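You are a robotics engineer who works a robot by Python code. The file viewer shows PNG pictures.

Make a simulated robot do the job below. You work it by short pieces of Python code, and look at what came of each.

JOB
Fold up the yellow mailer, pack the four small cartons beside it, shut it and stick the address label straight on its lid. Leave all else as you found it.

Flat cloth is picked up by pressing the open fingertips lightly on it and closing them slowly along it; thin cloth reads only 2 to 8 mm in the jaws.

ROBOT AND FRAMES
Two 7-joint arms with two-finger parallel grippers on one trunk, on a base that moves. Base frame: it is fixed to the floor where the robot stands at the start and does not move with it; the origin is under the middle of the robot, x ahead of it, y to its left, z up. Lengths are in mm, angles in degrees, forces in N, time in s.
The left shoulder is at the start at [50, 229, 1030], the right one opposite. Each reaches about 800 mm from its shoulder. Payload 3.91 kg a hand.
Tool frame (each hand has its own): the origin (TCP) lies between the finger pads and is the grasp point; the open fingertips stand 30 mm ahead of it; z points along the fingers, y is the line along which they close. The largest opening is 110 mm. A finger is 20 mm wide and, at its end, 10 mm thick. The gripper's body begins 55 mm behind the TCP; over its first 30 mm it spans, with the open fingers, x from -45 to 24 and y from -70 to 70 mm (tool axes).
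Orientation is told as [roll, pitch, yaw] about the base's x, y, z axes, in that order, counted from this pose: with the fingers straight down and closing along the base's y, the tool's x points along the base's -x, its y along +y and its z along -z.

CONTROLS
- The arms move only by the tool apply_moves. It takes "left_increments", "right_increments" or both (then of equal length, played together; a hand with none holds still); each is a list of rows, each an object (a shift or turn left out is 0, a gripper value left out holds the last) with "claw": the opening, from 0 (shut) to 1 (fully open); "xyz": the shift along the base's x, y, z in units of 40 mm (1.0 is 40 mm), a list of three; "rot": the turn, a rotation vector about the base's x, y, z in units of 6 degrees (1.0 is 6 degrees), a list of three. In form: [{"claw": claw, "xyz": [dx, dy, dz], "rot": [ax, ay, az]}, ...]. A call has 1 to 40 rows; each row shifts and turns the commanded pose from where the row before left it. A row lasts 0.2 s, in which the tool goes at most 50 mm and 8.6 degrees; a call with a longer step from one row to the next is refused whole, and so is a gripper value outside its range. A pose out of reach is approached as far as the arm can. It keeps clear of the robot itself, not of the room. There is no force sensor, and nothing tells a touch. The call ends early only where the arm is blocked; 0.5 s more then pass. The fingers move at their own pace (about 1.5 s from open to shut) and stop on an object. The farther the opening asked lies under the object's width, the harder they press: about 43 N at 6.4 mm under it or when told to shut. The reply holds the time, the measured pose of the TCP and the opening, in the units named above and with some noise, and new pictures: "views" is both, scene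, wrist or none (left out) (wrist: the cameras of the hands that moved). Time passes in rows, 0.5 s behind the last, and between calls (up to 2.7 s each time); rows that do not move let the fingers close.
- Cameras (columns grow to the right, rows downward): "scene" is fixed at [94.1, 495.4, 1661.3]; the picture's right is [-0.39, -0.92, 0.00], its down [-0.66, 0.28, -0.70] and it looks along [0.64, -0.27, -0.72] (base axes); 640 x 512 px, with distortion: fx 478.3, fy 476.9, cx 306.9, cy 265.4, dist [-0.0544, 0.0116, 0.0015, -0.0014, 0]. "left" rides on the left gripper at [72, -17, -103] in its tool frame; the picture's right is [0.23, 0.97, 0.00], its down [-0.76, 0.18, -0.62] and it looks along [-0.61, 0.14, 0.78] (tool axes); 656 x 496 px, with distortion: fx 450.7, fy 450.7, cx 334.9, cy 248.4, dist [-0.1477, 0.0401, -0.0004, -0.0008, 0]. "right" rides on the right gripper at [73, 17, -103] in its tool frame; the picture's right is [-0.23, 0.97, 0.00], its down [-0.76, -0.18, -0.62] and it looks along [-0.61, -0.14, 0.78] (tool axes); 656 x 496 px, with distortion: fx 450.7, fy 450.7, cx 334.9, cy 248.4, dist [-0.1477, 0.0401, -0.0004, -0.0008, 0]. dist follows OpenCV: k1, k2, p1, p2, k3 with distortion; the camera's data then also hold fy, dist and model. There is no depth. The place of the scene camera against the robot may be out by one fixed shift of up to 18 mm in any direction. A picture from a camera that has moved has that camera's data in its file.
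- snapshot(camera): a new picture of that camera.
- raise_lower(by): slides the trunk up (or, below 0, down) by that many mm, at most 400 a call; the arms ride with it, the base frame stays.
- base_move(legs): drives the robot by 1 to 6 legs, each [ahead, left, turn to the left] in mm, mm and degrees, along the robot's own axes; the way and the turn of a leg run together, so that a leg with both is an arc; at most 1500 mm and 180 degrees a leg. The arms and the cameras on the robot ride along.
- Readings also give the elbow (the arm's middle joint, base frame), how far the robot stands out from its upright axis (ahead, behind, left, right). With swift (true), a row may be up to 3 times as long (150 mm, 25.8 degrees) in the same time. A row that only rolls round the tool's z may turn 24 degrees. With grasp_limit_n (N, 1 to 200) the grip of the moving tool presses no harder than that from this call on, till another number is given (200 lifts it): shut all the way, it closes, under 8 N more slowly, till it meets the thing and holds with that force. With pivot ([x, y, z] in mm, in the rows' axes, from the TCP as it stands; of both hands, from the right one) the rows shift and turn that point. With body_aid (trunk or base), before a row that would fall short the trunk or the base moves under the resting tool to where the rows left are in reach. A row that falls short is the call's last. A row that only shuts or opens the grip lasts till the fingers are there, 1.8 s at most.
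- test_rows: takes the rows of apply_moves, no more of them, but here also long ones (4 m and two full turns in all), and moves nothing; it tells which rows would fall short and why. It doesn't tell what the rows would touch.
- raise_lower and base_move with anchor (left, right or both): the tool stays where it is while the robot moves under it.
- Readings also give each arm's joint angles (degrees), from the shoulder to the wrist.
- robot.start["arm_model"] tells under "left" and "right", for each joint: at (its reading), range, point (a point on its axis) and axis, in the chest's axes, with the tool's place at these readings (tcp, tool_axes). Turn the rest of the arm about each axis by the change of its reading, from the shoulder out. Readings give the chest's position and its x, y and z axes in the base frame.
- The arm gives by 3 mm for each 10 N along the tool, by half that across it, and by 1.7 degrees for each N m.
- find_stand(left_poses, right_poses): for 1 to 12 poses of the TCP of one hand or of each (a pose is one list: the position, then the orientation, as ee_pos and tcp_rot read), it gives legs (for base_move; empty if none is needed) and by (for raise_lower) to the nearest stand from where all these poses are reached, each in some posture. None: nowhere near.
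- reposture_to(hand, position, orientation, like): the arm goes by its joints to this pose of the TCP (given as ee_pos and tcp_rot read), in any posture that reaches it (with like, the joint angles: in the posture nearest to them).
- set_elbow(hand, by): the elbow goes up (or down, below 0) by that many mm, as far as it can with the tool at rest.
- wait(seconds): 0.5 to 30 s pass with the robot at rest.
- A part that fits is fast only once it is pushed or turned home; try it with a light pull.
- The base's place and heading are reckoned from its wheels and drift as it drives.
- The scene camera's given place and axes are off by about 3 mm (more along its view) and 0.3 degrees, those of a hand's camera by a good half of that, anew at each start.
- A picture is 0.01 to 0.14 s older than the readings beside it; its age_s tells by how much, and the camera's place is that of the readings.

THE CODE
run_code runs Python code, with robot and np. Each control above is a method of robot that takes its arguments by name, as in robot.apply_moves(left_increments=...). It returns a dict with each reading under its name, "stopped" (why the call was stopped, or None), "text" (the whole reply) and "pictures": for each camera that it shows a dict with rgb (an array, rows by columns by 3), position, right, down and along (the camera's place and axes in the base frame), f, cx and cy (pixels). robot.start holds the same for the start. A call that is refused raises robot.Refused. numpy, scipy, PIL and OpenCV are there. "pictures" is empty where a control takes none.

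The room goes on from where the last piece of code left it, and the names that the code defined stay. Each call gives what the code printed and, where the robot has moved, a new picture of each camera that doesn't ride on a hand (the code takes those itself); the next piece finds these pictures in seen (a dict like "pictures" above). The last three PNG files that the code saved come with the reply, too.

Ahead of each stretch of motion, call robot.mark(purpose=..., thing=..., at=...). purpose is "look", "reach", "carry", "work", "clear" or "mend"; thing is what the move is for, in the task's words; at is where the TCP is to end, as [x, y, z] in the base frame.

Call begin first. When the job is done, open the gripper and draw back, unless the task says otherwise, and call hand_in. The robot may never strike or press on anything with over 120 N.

Request:
begin()

```text
The code runs in /workdir/runs/start0.
t: 0.0
left_ee_pos: [289.4, 201.9, 1150.3]
left_tcp_rot: [0.1, 0.0, 0.0]
left_width: 109.6
left_joint angles: [-9.2, 138.2, 53.3, 107.7, -32.1, 100.8, -128.2]
left_elbow: [99.4, 422.4, 1269.6]
right_ee_pos: [352.2, -20.5, 1100.1]
right_tcp_rot: [-0.1, 0.0, 0.0]
right_width: 110.0
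right_joint angles: [112.5, 14.3, -67.2, 92.9, -64.3, 115.2, -91.0]
right_elbow: [328.8, -289.2, 1154.6]
trunk travel left (down, up): [-250.0, 253.0]
robot x, y, heading: [1.5, -3.6, -0.2]
stands out: [404.0, 295.0, 496.0, 352.0]
chest position: [-0.9, -0.7, 1029.6]
chest axes: [[1.0, 0.0, 0.0], [0.0, 1.0, 0.0], [0.0, 0.0, 1.0]]
at 0 s; pictures: scene
```

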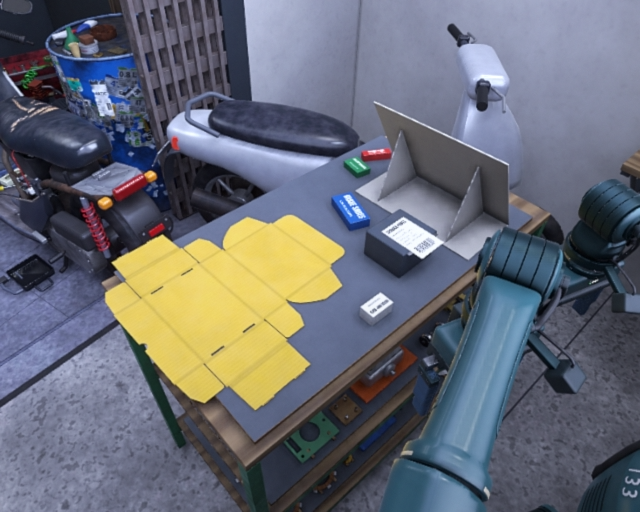

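```python
import numpy as np, cv2, json
from PIL import Image
s=robot.start
for k,v in s.items():
    if k!='pictures': print(k, v)
print(s['pictures'].keys())
for k,v in s['pictures']['scene'].items():
    if k!='rgb': print(k,v)
im=s['pictures']['scene']['rgb']
Image.fromarray(im[180:460,90:370]).resize((1120,1120),Image.BICUBIC).save('a.png')
Image.fromarray(im[80:340,310:570]).resize((1040,1040),Image.BICUBIC).save('b.png')
print([m for m in dir(robot) if not m.startswith('_')])
```

```text
stopped None
text t: 0.0
left_ee_pos: [289.4, 201.9, 1150.3]
left_tcp_rot: [0.1, 0.0, 0.0]
left_width: 109.6
left_joint angles: [-9.2, 138.2, 53.3, 107.7, -32.1, 100.8, -128.2]
left_elbow: [99.4, 422.4, 1269.6]
right_ee_pos: [352.2, -20.5, 1100.1]
right_tcp_rot: [-0.1, 0.0, 0.0]
right_width: 110.0
right_joint angles: [112.5, 14.3, -67.2, 92.9, -64.3, 115.2, -91.0]
right_elbow: [328.8, -289.2, 1154.6]
trunk travel left (down, up): [-250.0, 253.0]
robot x, y, heading: [1.5, -3.6, -0.2]
stands out: [404.0, 295.0, 496.0, 352.0]
chest position: [-0.9, -0.7, 1029.6]
chest axes: [[1.0, 0.0, 0.0], [0.0, 1.0, 0.0], [0.0, 0.0, 1.0]]
t 0.0
left_ee_pos [289.4, 201.9, 1150.3]
left_tcp_rot [0.1, 0.0, 0.0]
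left_width 109.6
left_joint angles [-9.2, 138.2, 53.3, 107.7, -32.1, 100.8, -128.2]
left_elbow [99.4, 422.4, 1269.6]
right_ee_pos [352.2, -20.5, 1100.1]
right_tcp_rot [-0.1, 0.0, 0.0]
right_width 110.0
right_joint angles [112.5, 14.3, -67.2, 92.9, -64.3, 115.2, -91.0]
right_elbow [328.8, -289.2, 1154.6]
trunk travel left (down, up) [-250.0, 253.0]
robot x, y, heading [1.5, -3.6, -0.2]
stands out [404.0, 295.0, 496.0, 352.0]
chest position [-0.9, -0.7, 1029.6]
chest axes [[1.0, 0.0, 0.0], [0.0, 1.0, 0.0], [0.0, 0.0, 1.0]]
arm_model {'left': {'at': [-9.23, 138.18, 53.26, 107.7, -32.12, 100.8, -128.22], 'range': [[-66.0, 170.0], [-23.0, 147.0], [-147.0, 147.0], [2.0, 144.0], [-164.0, 164.0], [-115.0, 115.0], [-172.0, 172.0]], 'point': [[50.0, 164.6, 0.0], [50.0, 229.0, 0.0], [61.1, 291.0, 68.4], [100.6, 423.8, 236.7], [165.3, 358.7, 271.3], [289.3, 201.3, 309.5], [289.3, 201.3, 254.5]], 'axis': [[0.0, -1.0, 0.0], [0.987, 0.0, -0.1604], [-0.1196, -0.6668, -0.7356], [0.727, 0.4458, -0.5222], [-0.6078, 0.7717, -0.1874], [0.7856, 0.6187, 0.0], [-0.0001, 0.0001, 1.0]], 'slides': [False, False, False, False, False, False, False], 'tcp': [289.3, 201.3, 119.5], 'tool_axes': [[-1.0, -0.0001, -0.0001], [-0.0001, 1.0, -0.0001], [0.0001, -0.0001, -1.0]]}, 'right': {'at': [112.5, 14.28, -67.21, 92.86, -64.29, 115.16, -91.04], 'range': [[-66.0, 170.0], [-23.0, 147.0], [-147.0, 147.0], [2.0, 144.0], [-164.0, 164.0], [-115.0, 115.0], [-172.0, 172.0]], 'point': [[50.0, -164.6, 0.0], [50.0, -229.0, 0.0], [133.3, -251.9, 34.5], [328.8, -287.6, 123.9], [348.4, -204.8, 172.6], [351.9, -20.3, 259.5], [351.9, -20.2, 204.5]], 'axis': [[0.0, -1.0, 0.0], [0.3827, 0.0, -0.9239], [0.8953, -0.2467, 0.3709], [-0.4411, -0.3754, 0.8152], [0.0172, 0.9046, 0.4259], [-0.9998, 0.019, -0.0001], [0.0001, 0.0007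, -1.0]], 'slides': [False, False, False, False, False, False, False], 'tcp': [351.9, -20.1, 69.5], 'tool_axes': [[-1.0, 0.0008, -0.0001], [0.0008, 1.0, 0.0007], [0.0001, 0.0007, -1.0]]}}
dict_keys(['scene', 'right', 'left'])
position [  94.1  495.4 1661.3]
right [-0.3859 -0.9225  0.    ]
down [-0.6597  0.276  -0.699 ]
along [ 0.6449 -0.2698 -0.7151]
f 478.3
cx 306.9
cy 265.4
fy 476.9
dist [-0.0544  0.0116  0.0015 -0.0014  0.    ]
model radial
age_s 0.12
['Refused', 'start']
at 0 s; pictures: a.png, b.png
```

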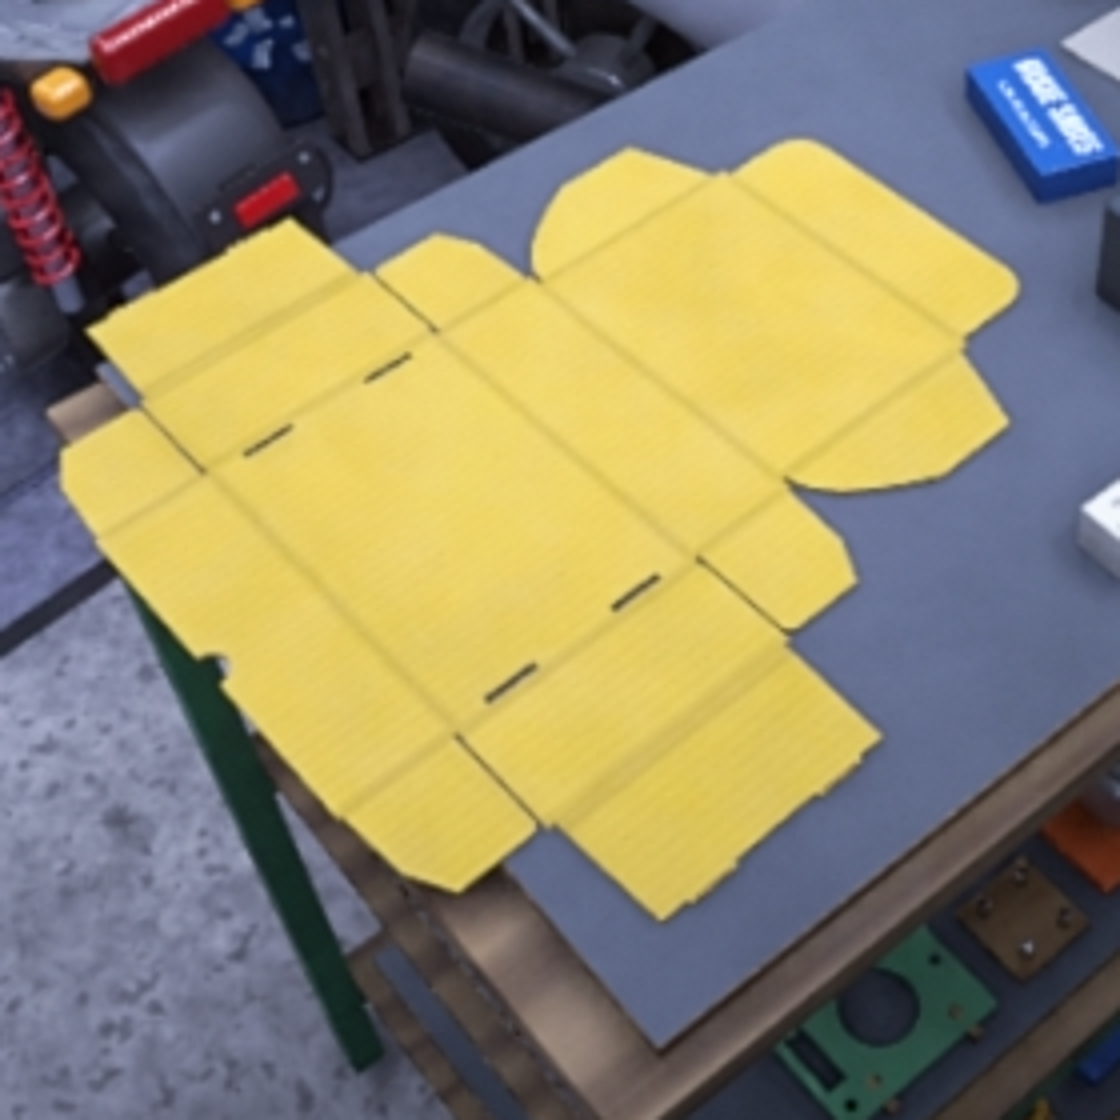

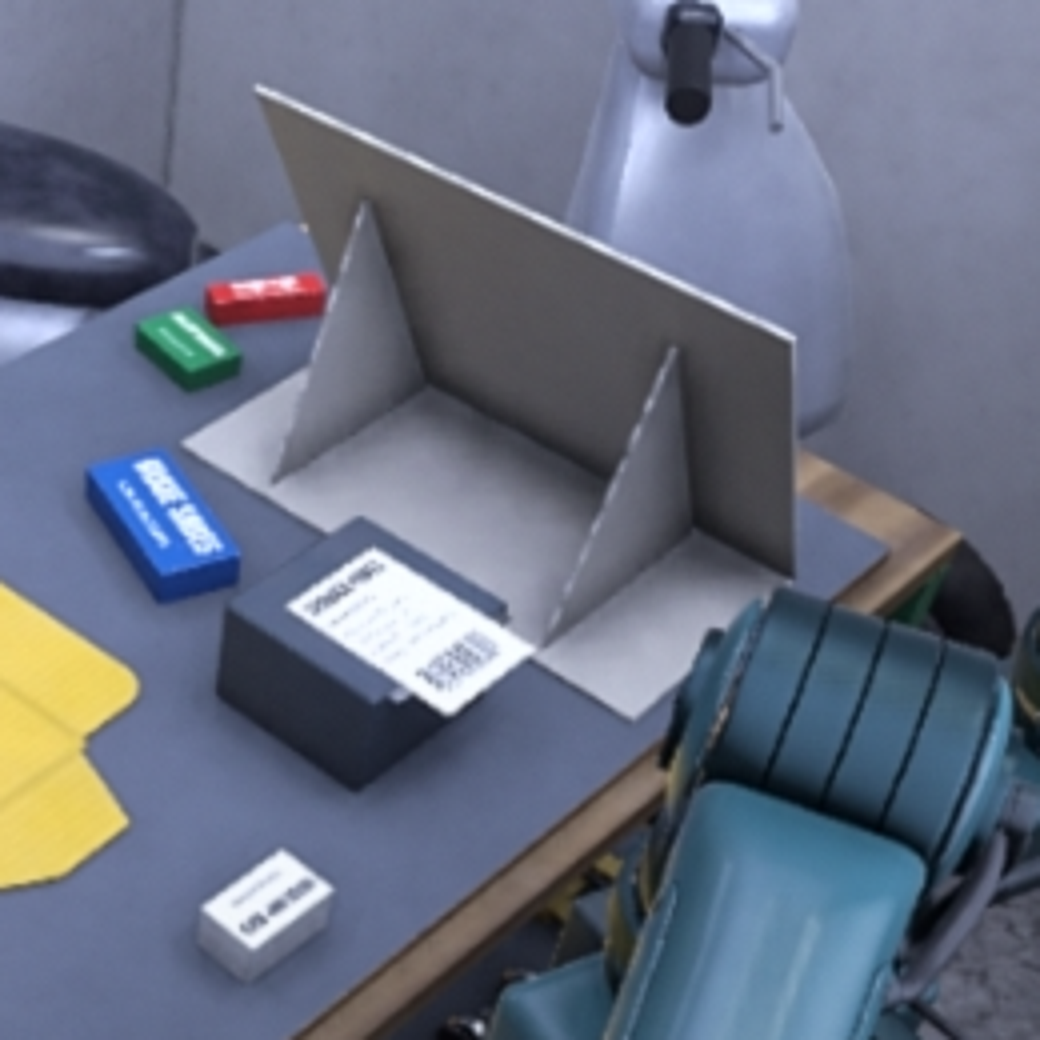

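```python
for c in ['left','right']:
    p=s['pictures'][c]
    print(c,{k:v for k,v in p.items() if k!='rgb'})
    Image.fromarray(p['rgb']).resize((1312,992),Image.BICUBIC).save(c+'.png')
```

```text
left {'position': array([ 216.9,  183.5, 1252.3]), 'right': array([-0.2272,  0.9738, -0.0012]), 'down': array([0.7617, 0.1785, 0.6229]), 'along': array([ 0.6068,  0.1407, -0.7823]), 'f': 450.7, 'cx': 334.9, 'cy': 248.4, 'fy': 450.7, 'dist': array([-0.1477,  0.0401, -0.0004, -0.0008,  0.    ]), 'model': 'radial', 'age_s': 0.042}
right {'position': array([ 278. ,   -3.2, 1201.6]), 'right': array([0.2291, 0.9734, 0.0011]), 'down': array([ 0.7607, -0.1797,  0.6236]), 'along': array([ 0.6074, -0.142 , -0.7817]), 'f': 450.7, 'cx': 334.9, 'cy': 248.4, 'fy': 450.7, 'dist': array([-0.1477,  0.0401, -0.0004, -0.0008,  0.    ]), 'model': 'radial', 'age_s': 0.048}
at 0 s; pictures: left.png, right.png
```

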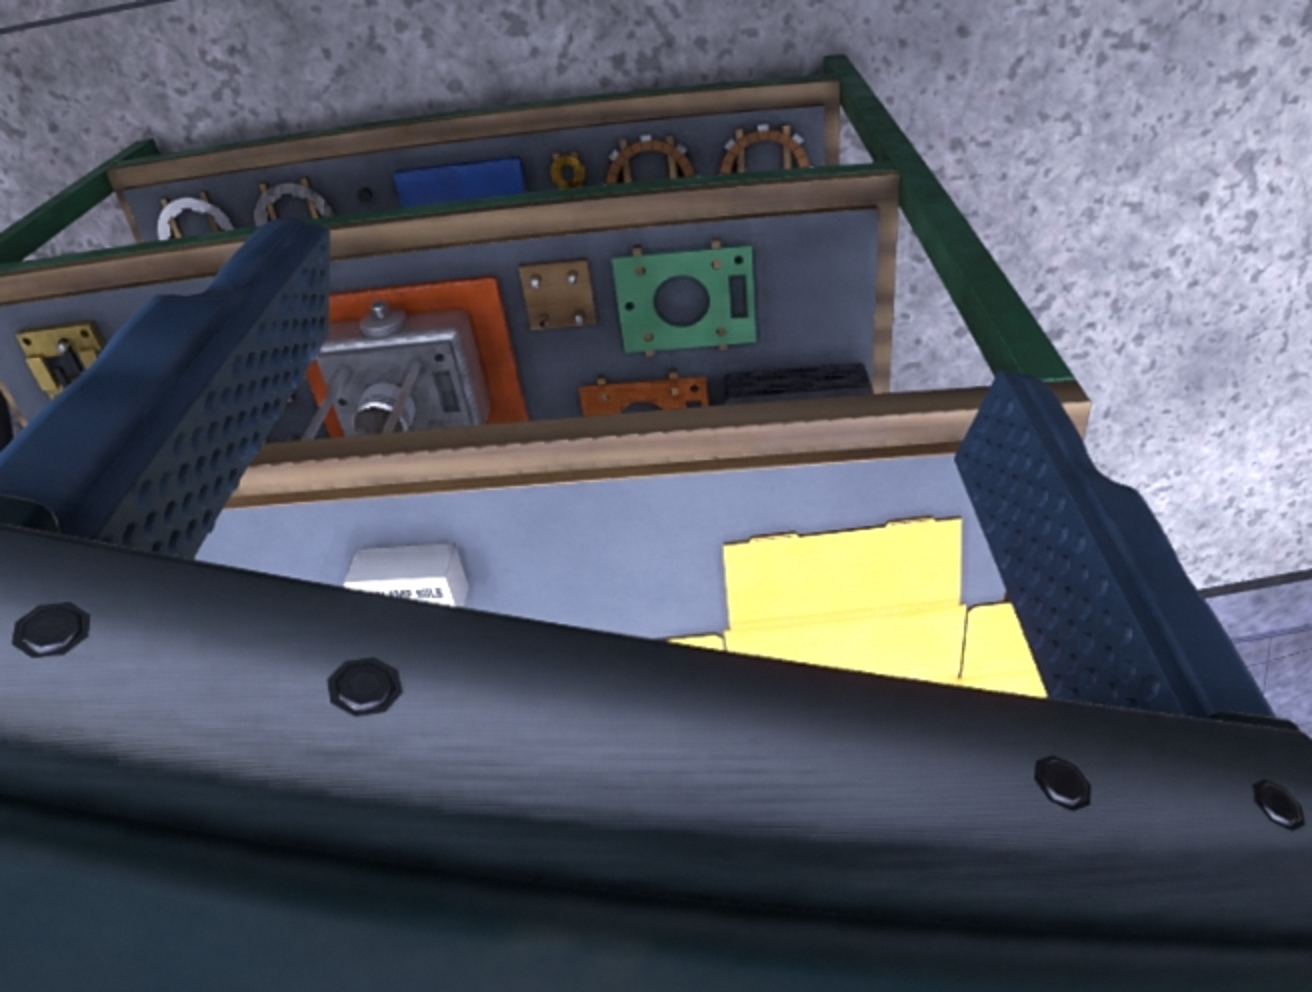

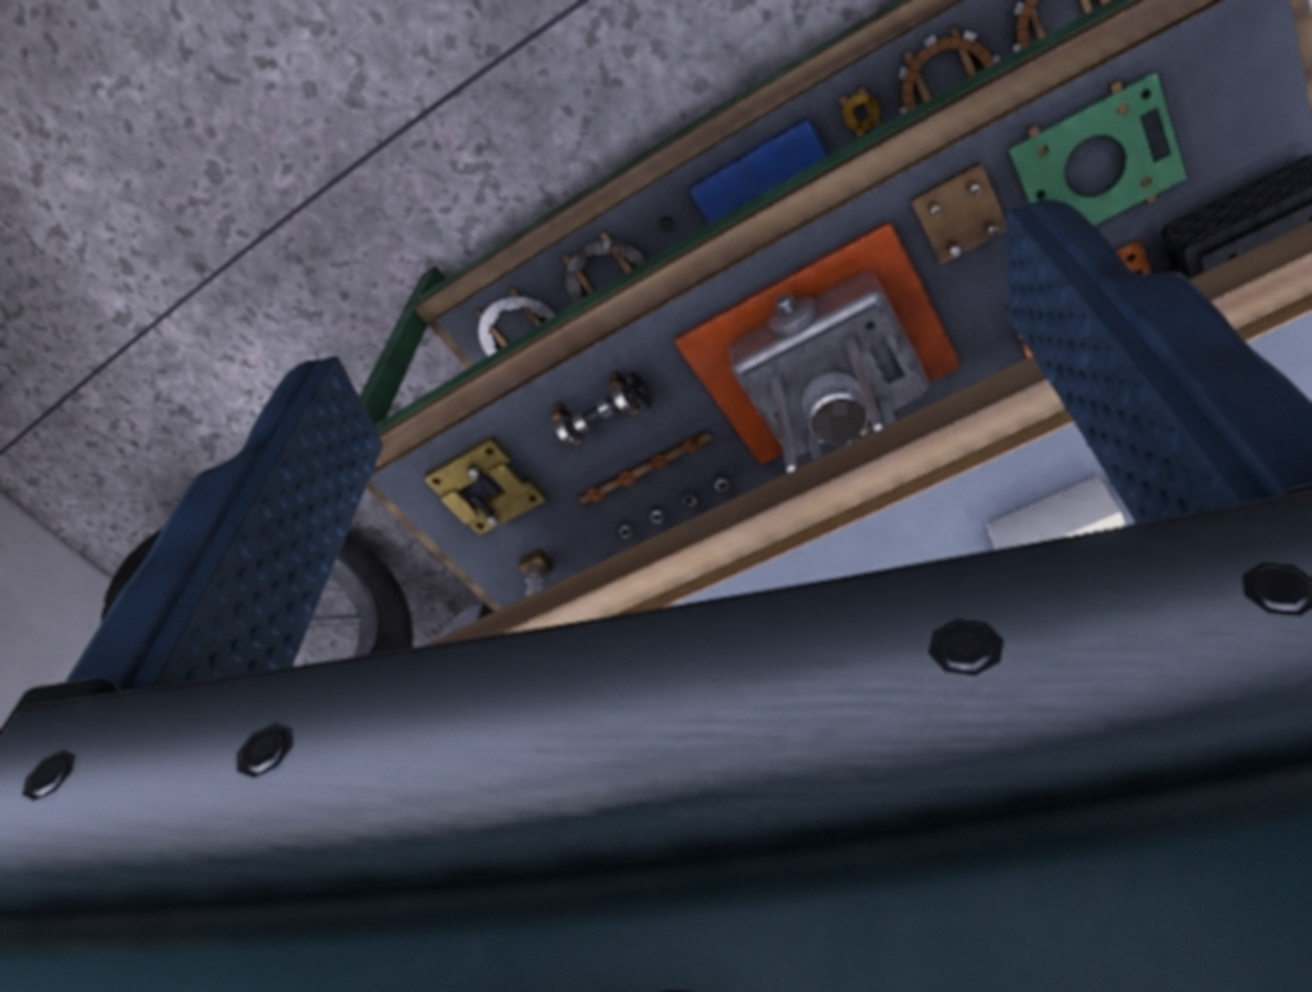

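```python
from scipy.spatial.transform import Rotation as Rot
from scipy.optimize import least_squares
np.set_printoptions(precision=1,suppress=True,linewidth=160)
def Kmat(p): return np.array([[p['f'],0,p['cx']],[0,p.get('fy',p['f']),p['cy']],[0,0,1.]])
def Rmat(p):
    R=np.array([p['right'],p['down'],p['along']],float)
    u,_,vt=np.linalg.svd(R); return u@vt
def ray(p,uv):
    uv=np.array(uv,float).reshape(-1,1,2)
    n=cv2.undistortPointsIter(uv,Kmat(p),np.array(p['dist'],float),None,None,(3,50,1e-9)).reshape(-1,2)
    d=np.c_[n,np.ones(len(n))]@Rmat(p)
    return d/np.linalg.norm(d,axis=1,keepdims=True)
def onz(p,uv,z):
    d=ray(p,uv); o=np.array(p['position'],float)
    return o+d*((z-o[2])/d[:,2:3])
def proj(p,P):
    P=np.array(P,float).reshape(-1,3)
    Q=(P-np.array(p['position'],float))@Rmat(p).T
    uv,_=cv2.projectPoints(Q,np.zeros(3),np.zeros(3),Kmat(p),np.array(p['dist'],float))
    return uv.reshape(-1,2)
def tri(obs):
    A=np.zeros((3,3));b=np.zeros(3)
    for p,uv in obs:
        d=ray(p,uv)[0];M=np.eye(3)-np.outer(d,d);A+=M;b+=M@np.array(p['position'],float)
    X=np.linalg.solve(A,b)
    return X,[proj(p,X)[0]-np.array(uv) for p,uv in obs]
def crop(p,x0,y0,x1,y1,name,sc=None,grid=True,pts=None,lines=None,gain=None):
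    im=p['rgb'] if isinstance(p,dict) else p
    if sc is None: sc=max(1,int(1200/max(x1-x0,y1-y0)))
    c=cv2.resize(np.ascontiguousarray(im[y0:y1,x0:x1]),None,fx=sc,fy=sc,interpolation=cv2.INTER_CUBIC)
    if gain: c=np.clip(255*(c/255.)**gain,0,255).astype(np.uint8)
    f=lambda q:(int(round((q[0]-x0+.5)*sc-.5)),int(round((q[1]-y0+.5)*sc-.5)))
    if grid:
        st=10 if sc>=6 else (20 if sc>=3 else 50)
        for x in range((x0//st+1)*st,x1,st):
            X=f((x,0))[0];cv2.line(c,(X,0),(X,8),(255,0,0),1);cv2.putText(c,str(x),(X-12,20),0,0.4,(255,0,0),1)
        for y in range((y0//st+1)*st,y1,st):
            Y=f((0,y))[1];cv2.line(c,(0,Y),(8,Y),(255,0,0),1);cv2.putText(c,str(y),(10,Y+4),0,0.4,(255,0,0),1)
    if pts is not None:
        for q in pts: cv2.circle(c,f(q),3,(255,0,255),1)
    if lines is not None:
        for a,b in lines: cv2.line(c,f(a),f(b),(255,0,0),1,cv2.LINE_AA)
    Image.fromarray(c).save(name)
S0=s['pictures']['scene'];L0=s['pictures']['left'];R0=s['pictures']['right']
a=lambda x,y:((x+.5)/4-.5+90,(y+.5)/4-.5+180)
h=lambda x,y:((x+.5)/2-.5,(y+.5)/2-.5)
for sa,l in [((882,737),(723,544)),((663,920),(962,518)),((457,735),(960,678)),((790,635),(725,634)),((541,825),(968,604))]:
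    print(tri([(S0,a(*sa)),(L0,h(*l))]))
crop(S0,230,400,290,480,'a.png')
crop(L0,330,170,560,370,'b.png')
```

```text
(array([563.2, 292.6, 851.7]), [array([-0.2,  3.5]), array([-3. ,  4.8])])
(array([507.5, 422.6, 858.1]), [array([0.3, 4. ]), array([-2.7,  5.5])])
(array([642.2, 485. , 855.7]), [array([-0.2,  3.3]), array([-2.4,  4. ])])
(array([636.2, 313.4, 854.2]), [array([-0.5,  3.4]), array([-3. ,  4.3])])
(array([578.2, 460.6, 852.9]), [array([0. , 4.3]), array([-3. ,  5.4])])
at 0 s; pictures: a.png, b.png
```

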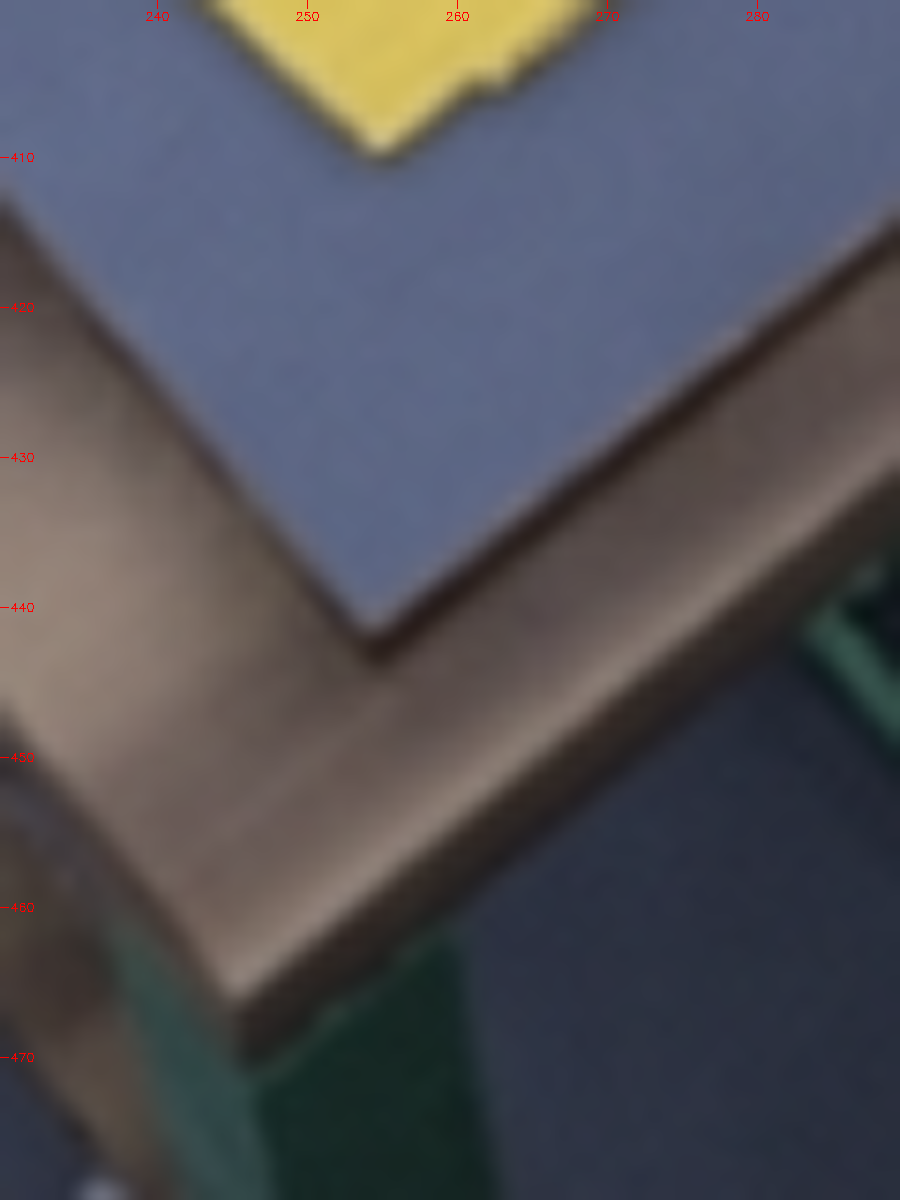

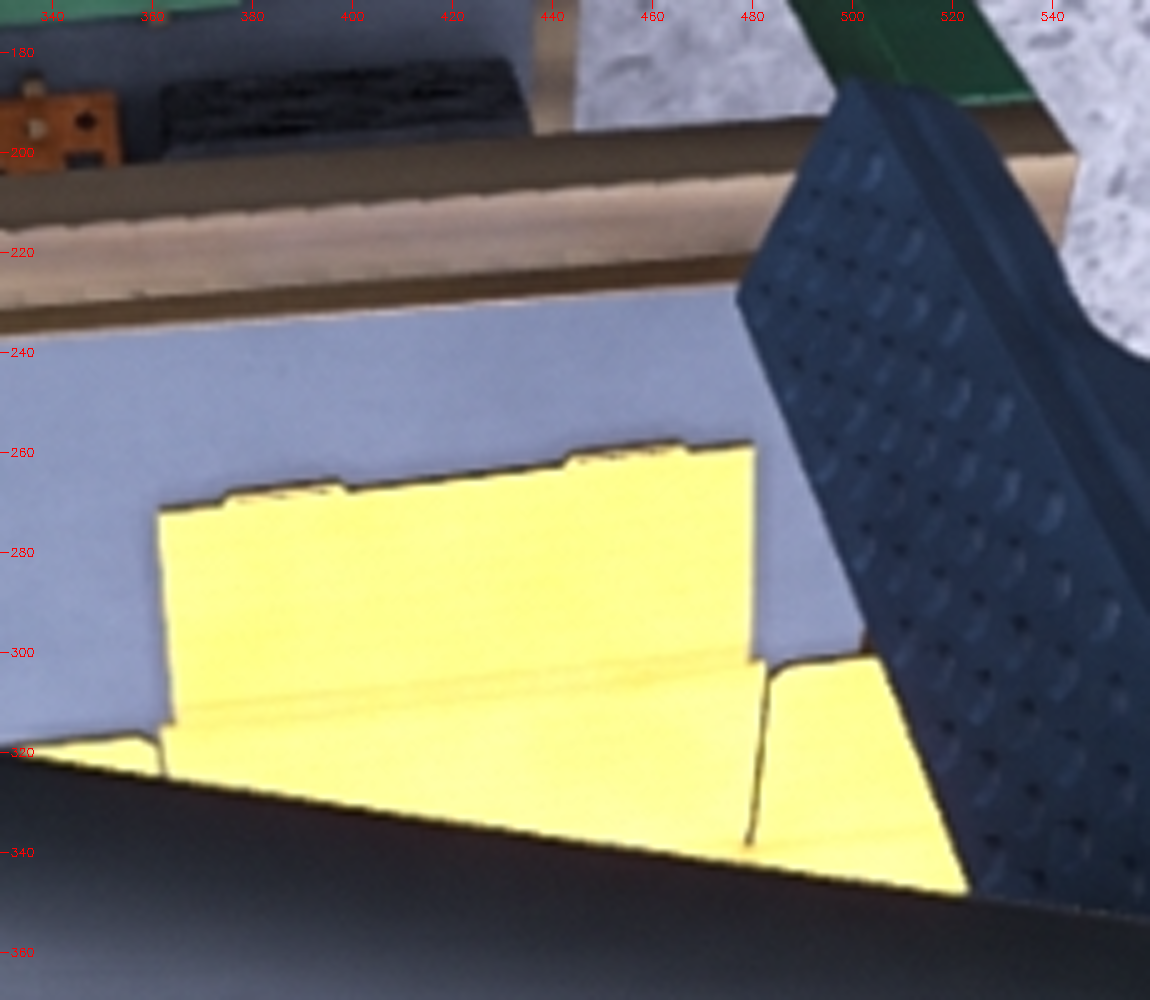

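```python
def topview(p,z,x0,x1,y0,y1,name=None,sc=1.5,grid=50,gain=None):
    # image up = +x, image right = -y
    xs=np.arange(x1,x0,-1/sc); ys=np.arange(y1,y0,-1/sc)
    Y,X=np.meshgrid(ys,xs)
    uv=proj(p,np.c_[X.ravel(),Y.ravel(),np.full(X.size,z)]).reshape(X.shape+(2,)).astype(np.float32)
    im=cv2.remap(np.ascontiguousarray(p['rgb']),uv[...,0],uv[...,1],cv2.INTER_CUBIC)
    if gain: im=np.clip(255*(im/255.)**gain,0,255).astype(np.uint8)
    raw=im.copy()
    if grid:
        for x in range((x0//grid+1)*grid,x1,grid):
            r=int((x1-x)*sc); cv2.putText(im,str(x),(2,r+4),0,0.45,(255,0,0),1)
            for y in range((y0//grid+1)*grid,y1,grid):
                c=int((y1-y)*sc); cv2.drawMarker(im,(c,r),(255,0,0),0,6,1)
        for y in range((y0//grid+1)*grid,y1,grid):
            c=int((y1-y)*sc); cv2.putText(im,str(y),(c-14,14),0,0.45,(255,0,0),1)
    if name: Image.fromarray(im).save(name)
    return raw
scs=[robot.snapshot(camera='scene') for i in range(6)]
print(scs[0].keys())
Sm=dict(S0); Sm['rgb']=np.mean([x['pictures']['scene']['rgb'].astype(float) for x in scs],0).round().astype(np.uint8)
topview(Sm,855,400,1200,-500,650,'a.png',sc=1.2)
topview(Sm,855,470,1120,80,620,'b.png',sc=2,gain=2)
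print(scs[-1]['t'] if 't' in scs[-1] else '')
```

```text
dict_keys(['stopped', 'text', 'taken', 'pictures'])
at 0 s; pictures: a.png, b.png
```

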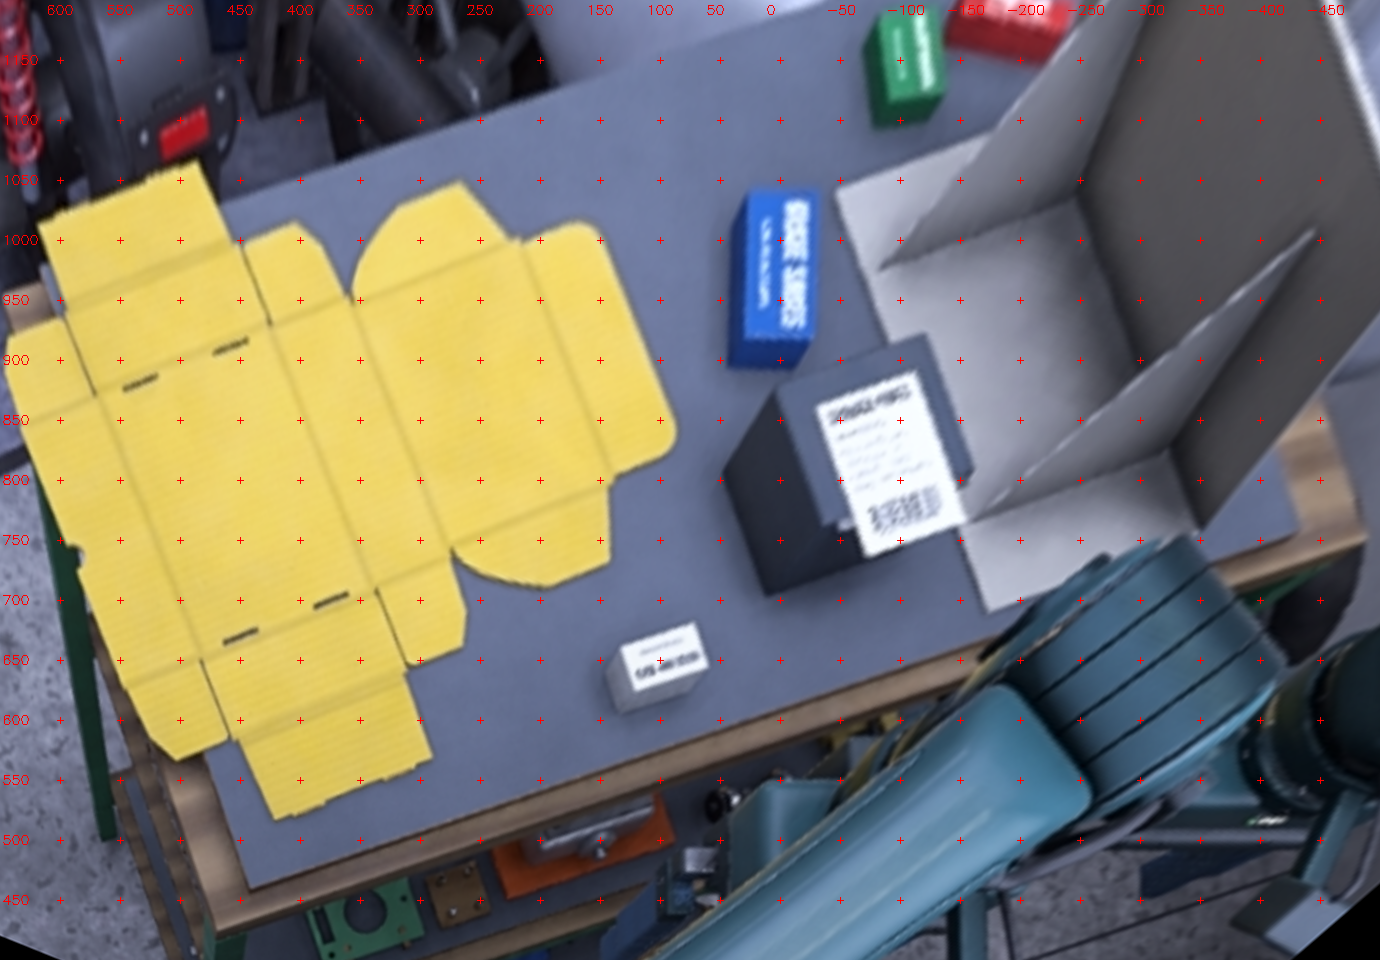

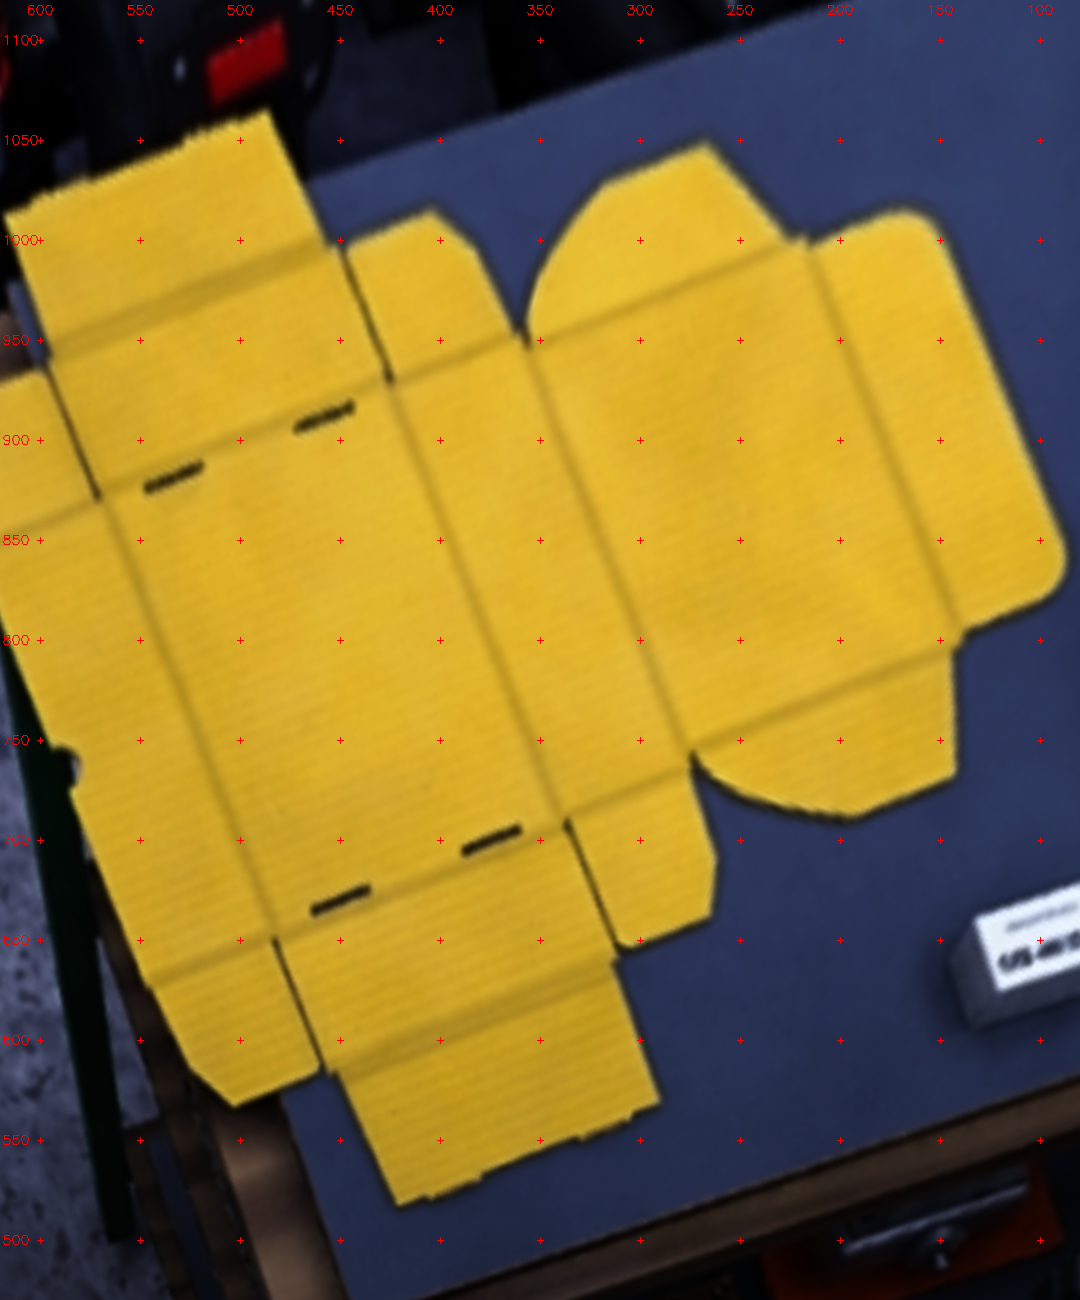

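```python
def avgsnap(cam,n=5):
    ps=[robot.snapshot(camera=cam)['pictures'][cam] for i in range(n)]
    p=dict(ps[0]); p['rgb']=np.mean([x['rgb'].astype(float) for x in ps],0).round().astype(np.uint8)
    for k in ['position','right','down','along']: p[k]=np.mean([np.array(x[k],float) for x in ps],0)
    return p
Lm=avgsnap('left');Rm=avgsnap('right')
print(Lm['position'],Rm['position'])
crop(Sm,270,330,430,480,'a.png',gain=0.7)
crop(Lm,150,100,400,320,'b.png')
crop(Rm,330,20,610,300,'c.png',gain=0.7)
```

```text
[ 216.9  183.5 1252.3] [ 278.    -3.2 1201.6]
at 0 s; pictures: a.png, b.png, c.png
```

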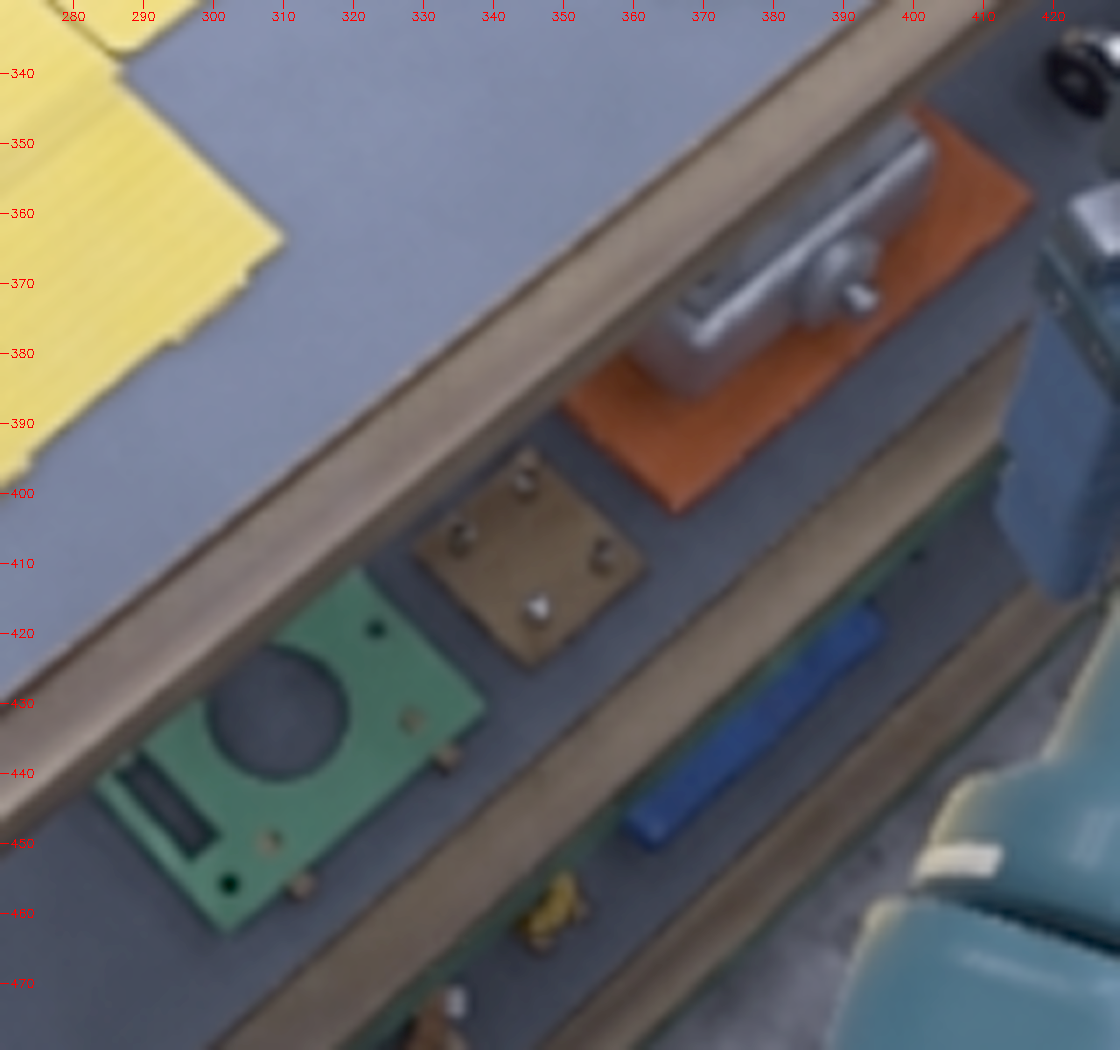

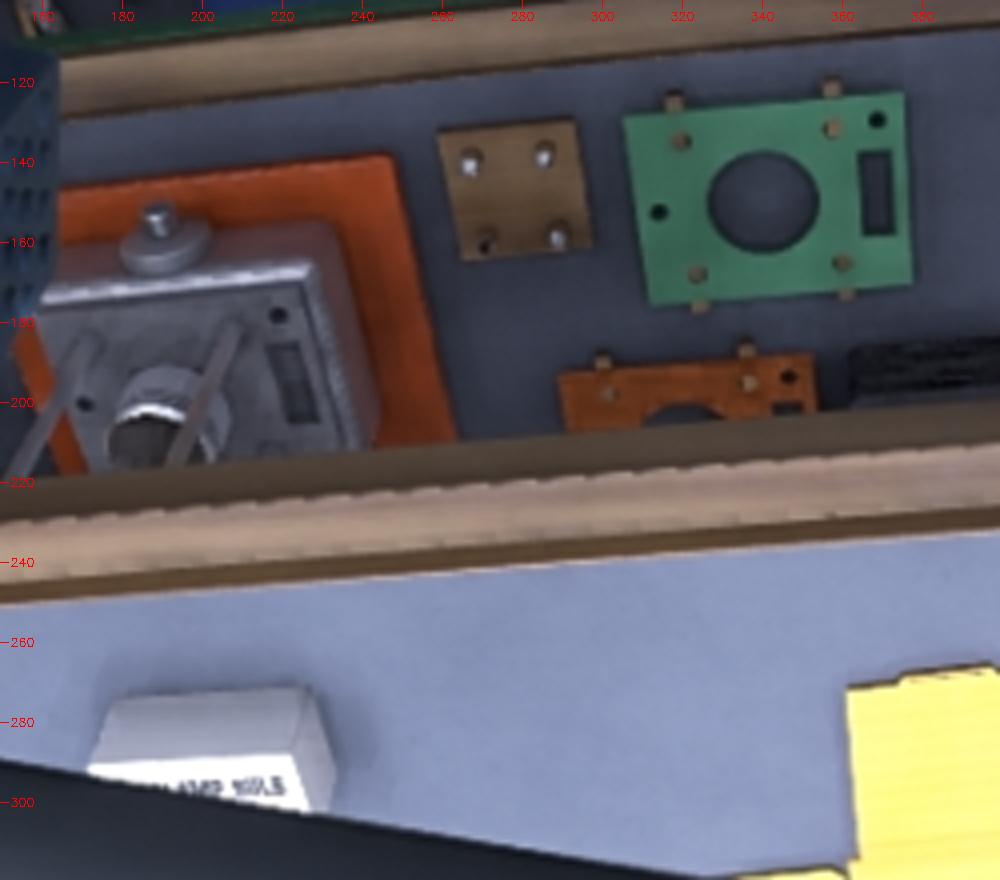

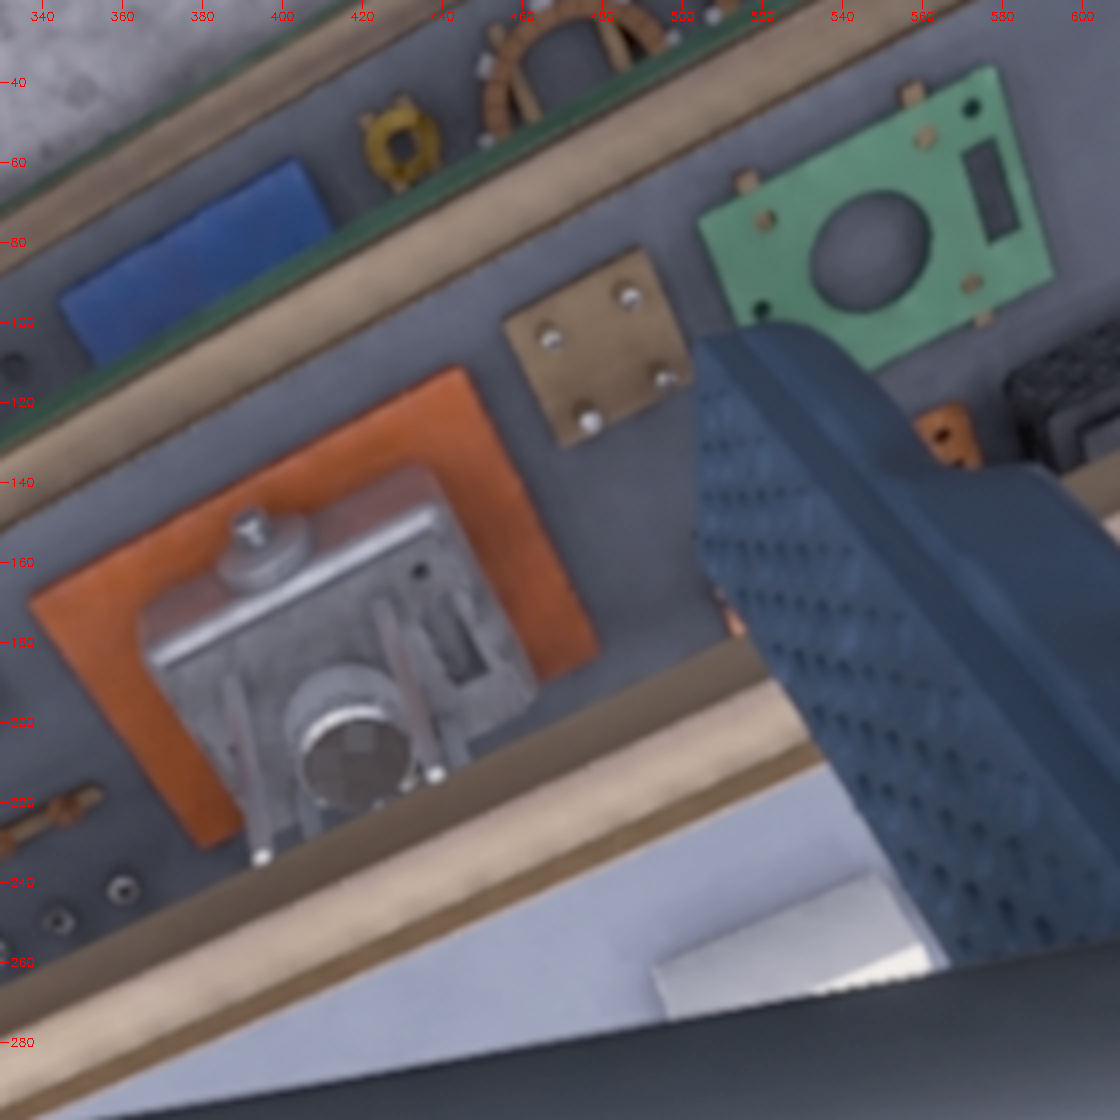

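```python
cs=lambda x,y:((x+.5)/7-.5+270,(y+.5)/7-.5+330)
cl=lambda x,y:((x+.5)/4-.5+150,(y+.5)/4-.5+100)
cr=lambda x,y:((x+.5)/4-.5+330,(y+.5)/4-.5+20)
cl2=lambda x,y:((x+.5)/5-.5+330,(y+.5)/5-.5+170)
b_=lambda x,y:((x+.5)/4-.5+310,(y+.5)/4-.5+80)
crop(Sm,350,285,400,330,'a.png',sc=20)
OBS=[
 dict(S=cs(229,884),L=cl(877,120),R=cr(972,107)),
 dict(S=cs(376,629),L=cl(659,212),R=cr(762,309)),
 dict(S=cs(278,712),L=cl(763,202),R=cr(870,251)),
 dict(S=cs(486,707),L=cl(623,117),R=cr(697,220)),
 dict(S=cs(228,932),L=cl(904,92),R=cr(994,65)),
 dict(S=cs(539,607),L=cl(544,156),R=cr(630,296)),
 dict(S=cs(529,668),L=cl(575,118),R=cr(641,248)),
 dict(S=cs(647,566),L=cl(438,133),R=cr(502,321)),
 dict(S=cs(677,513),L=cl(391,154),R=cr(461,366)),
 dict(S=cs(1035,197),R=cr(29,602)),
 dict(S=cs(860,295),L=cl(158,218),R=cr(252,529)),
 dict(S=b_(248,981),L=cl(306,686),R=cr(874,876)),
 dict(S=b_(246,950),L=cl(292,753),R=cr(922,944)),
 dict(L=cl(119,696),R=cr(654,967)),
 dict(S=a(882,737),L=cl2(158,512)),
 dict(S=a(663,920),L=cl2(754,444)),
 dict(S=a(457,735),L=cl2(749,846)),
]
def adj(p,dp,dr):
    q=dict(p); Rr=Rot.from_rotvec(np.radians(dr)).as_matrix()
    q['position']=np.array(p['position'],float)+dp
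    for k in ['right','down','along']: q[k]=Rr@np.array(p[k],float)
    return q
C0=dict(S=Sm,L=Lm,R=Rm)
X0=np.array([tri([(C0[k],uv) for k,uv in o.items()])[0] for o in OBS])
def res(x):
    C={k:adj(C0[k],x[6*i:6*i+3],x[6*i+3:6*i+6]) for i,k in enumerate('SLR')}
    X=x[18:].reshape(-1,3); r=[]
    for o,P in zip(OBS,X):
        for k,uv in o.items(): r+=list((proj(C[k],P)[0]-uv)/0.4)
    r+=list(x[0:3]/10)+list(x[3:6]/0.25)+list(x[6:9]/1.5)+list(x[9:12]/0.2)+list(x[12:15]/1.5)+list(x[15:18]/0.2)
    r+=[(X[11,2]-X[13,2])/1,(X[14,2]-X[11,2]-2)/1.5,(X[15,2]-X[14,2])/1,(X[16,2]-X[14,2])/1]
    return np.array(r)
sol=least_squares(res,np.r_[np.zeros(18),X0.ravel()],loss='soft_l1')
np.set_printoptions(precision=2)
print(sol.x[:18].reshape(3,6)); print(sol.x[18:].reshape(-1,3)); print(np.abs(res(sol.x)).max(), np.std(res(sol.x)))
cov=np.linalg.inv(sol.jac.T@sol.jac); print(np.sqrt(np.diag(cov))[:6],np.sqrt(np.diag(cov))[-3:])
```

```text
[[ -9.87  -4.74 -12.5    0.07   0.17  -0.13]
 [ -0.81   0.37  -0.39   0.02   0.01   0.17]
 [  1.07  -0.27   0.6   -0.05  -0.07  -0.15]]
[[521.7  317.96 500.09]
 [588.25 232.71 501.08]
 [572.83 277.97 500.  ]
 [546.87 207.78 498.65]
 [505.89 325.31 501.81]
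 [568.59 176.58 509.61]
 [555.64 186.39 493.17]
 [575.01 127.75 494.02]
 [588.7  108.53 497.65]
 [654.59 -88.93 500.69]
 [627.77  11.72 527.87]
 [579.   139.75 863.63]
 [579.42 141.51 890.38]
 [596.69  85.2  862.83]
 [541.61 291.45 865.86]
 [491.36 417.99 865.87]
 [620.83 477.91 865.84]]
1.2495875336460789 0.4261049254251588
[4.57 5.37 6.59 0.2  0.18 0.21] [5.68 5.59 5.44]
at 0 s; pictures: a.png
```

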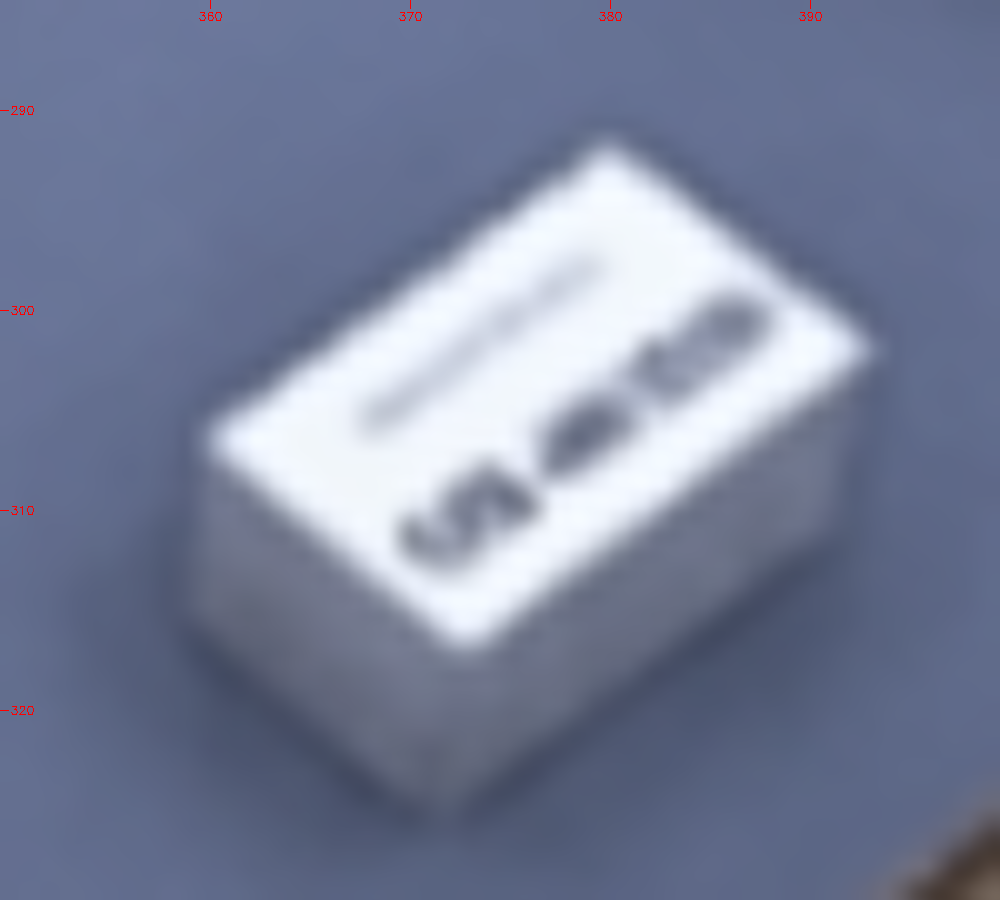

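```python
SC=sol.x[:6].copy()
def fixS(p): return adj(p,SC[:3],SC[3:])
S1=fixS(Sm)
ZT=864
def topview2(p,z,o,ang,u0,u1,v0,v1,name=None,sc=2,grid=50,gain=None,lines=None):
    # frame at o, u along angle ang (image up), v to the left
    c,s_=np.cos(np.radians(ang)),np.sin(np.radians(ang))
    us=np.arange(u1,u0,-1/sc); vs=np.arange(v1,v0,-1/sc)
    V,U=np.meshgrid(vs,us)
    X=o[0]+c*U-s_*V; Y=o[1]+s_*U+c*V
    uv=proj(p,np.c_[X.ravel(),Y.ravel(),np.full(X.size,z)]).reshape(X.shape+(2,)).astype(np.float32)
    im=cv2.remap(np.ascontiguousarray(p['rgb']),uv[...,0],uv[...,1],cv2.INTER_CUBIC)
    if gain: im=np.clip(255*(im/255.)**gain,0,255).astype(np.uint8)
    raw=im.copy()
    if grid:
        for x in range((u0//grid+1)*grid,u1,grid):
            r=int((u1-x)*sc); cv2.putText(im,str(x),(2,r+4),0,0.45,(255,0,0),1)
            for y in range((v0//grid+1)*grid,v1,grid):
                cc=int((v1-y)*sc); cv2.drawMarker(im,(cc,r),(255,0,0),0,6,1)
        for y in range((v0//grid+1)*grid,v1,grid):
            cc=int((v1-y)*sc); cv2.putText(im,str(y),(cc-14,14),0,0.45,(255,0,0),1)
    if name: Image.fromarray(im).save(name)
    return raw
cn=onz(S1,[a(457,735),a(697,557),a(437,331),a(204,472)],ZT+2)
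print(cn, np.linalg.norm(cn-np.roll(cn,1,0),axis=1))
O=cn.mean(0); d=cn[2]+cn[3]-cn[0]-cn[1]; ANG=np.degrees(np.arctan2(d[1],d[0])); print(O,ANG)
topview2(S1,ZT+2,O,ANG,-340,300,-380,200,'a.png',sc=2,gain=1.5)
topview(S1,0,-200,2200,-600,1800,'b.png',sc=0.45,grid=200)
tc=onz(S1,[(254.5,441.5),b_(888,552),b_(296,222),a(99,366)],ZT);print(tc)
print(onz(S1,[(245,466),b_(960,530),a(48,410)],ZT-12))
```

```text
[[620.43 478.01 866.  ]
 [677.46 336.93 866.  ]
 [890.39 420.8  866.  ]
 [834.58 562.85 866.  ]] [230.34 152.17 228.85 152.62]
[755.72 449.65 866.  ] 21.55625416365149
[[ 437.36  437.96  864.  ]
 [ 721.12 -405.72  864.  ]
 [1220.9  -249.77  864.  ]
 [ 940.32  605.83  864.  ]]
[[ 408.63  465.25  852.  ]
 [ 730.19 -480.84  852.  ]
 [ 929.31  639.    852.  ]]
at 0 s; pictures: a.png, b.png
```

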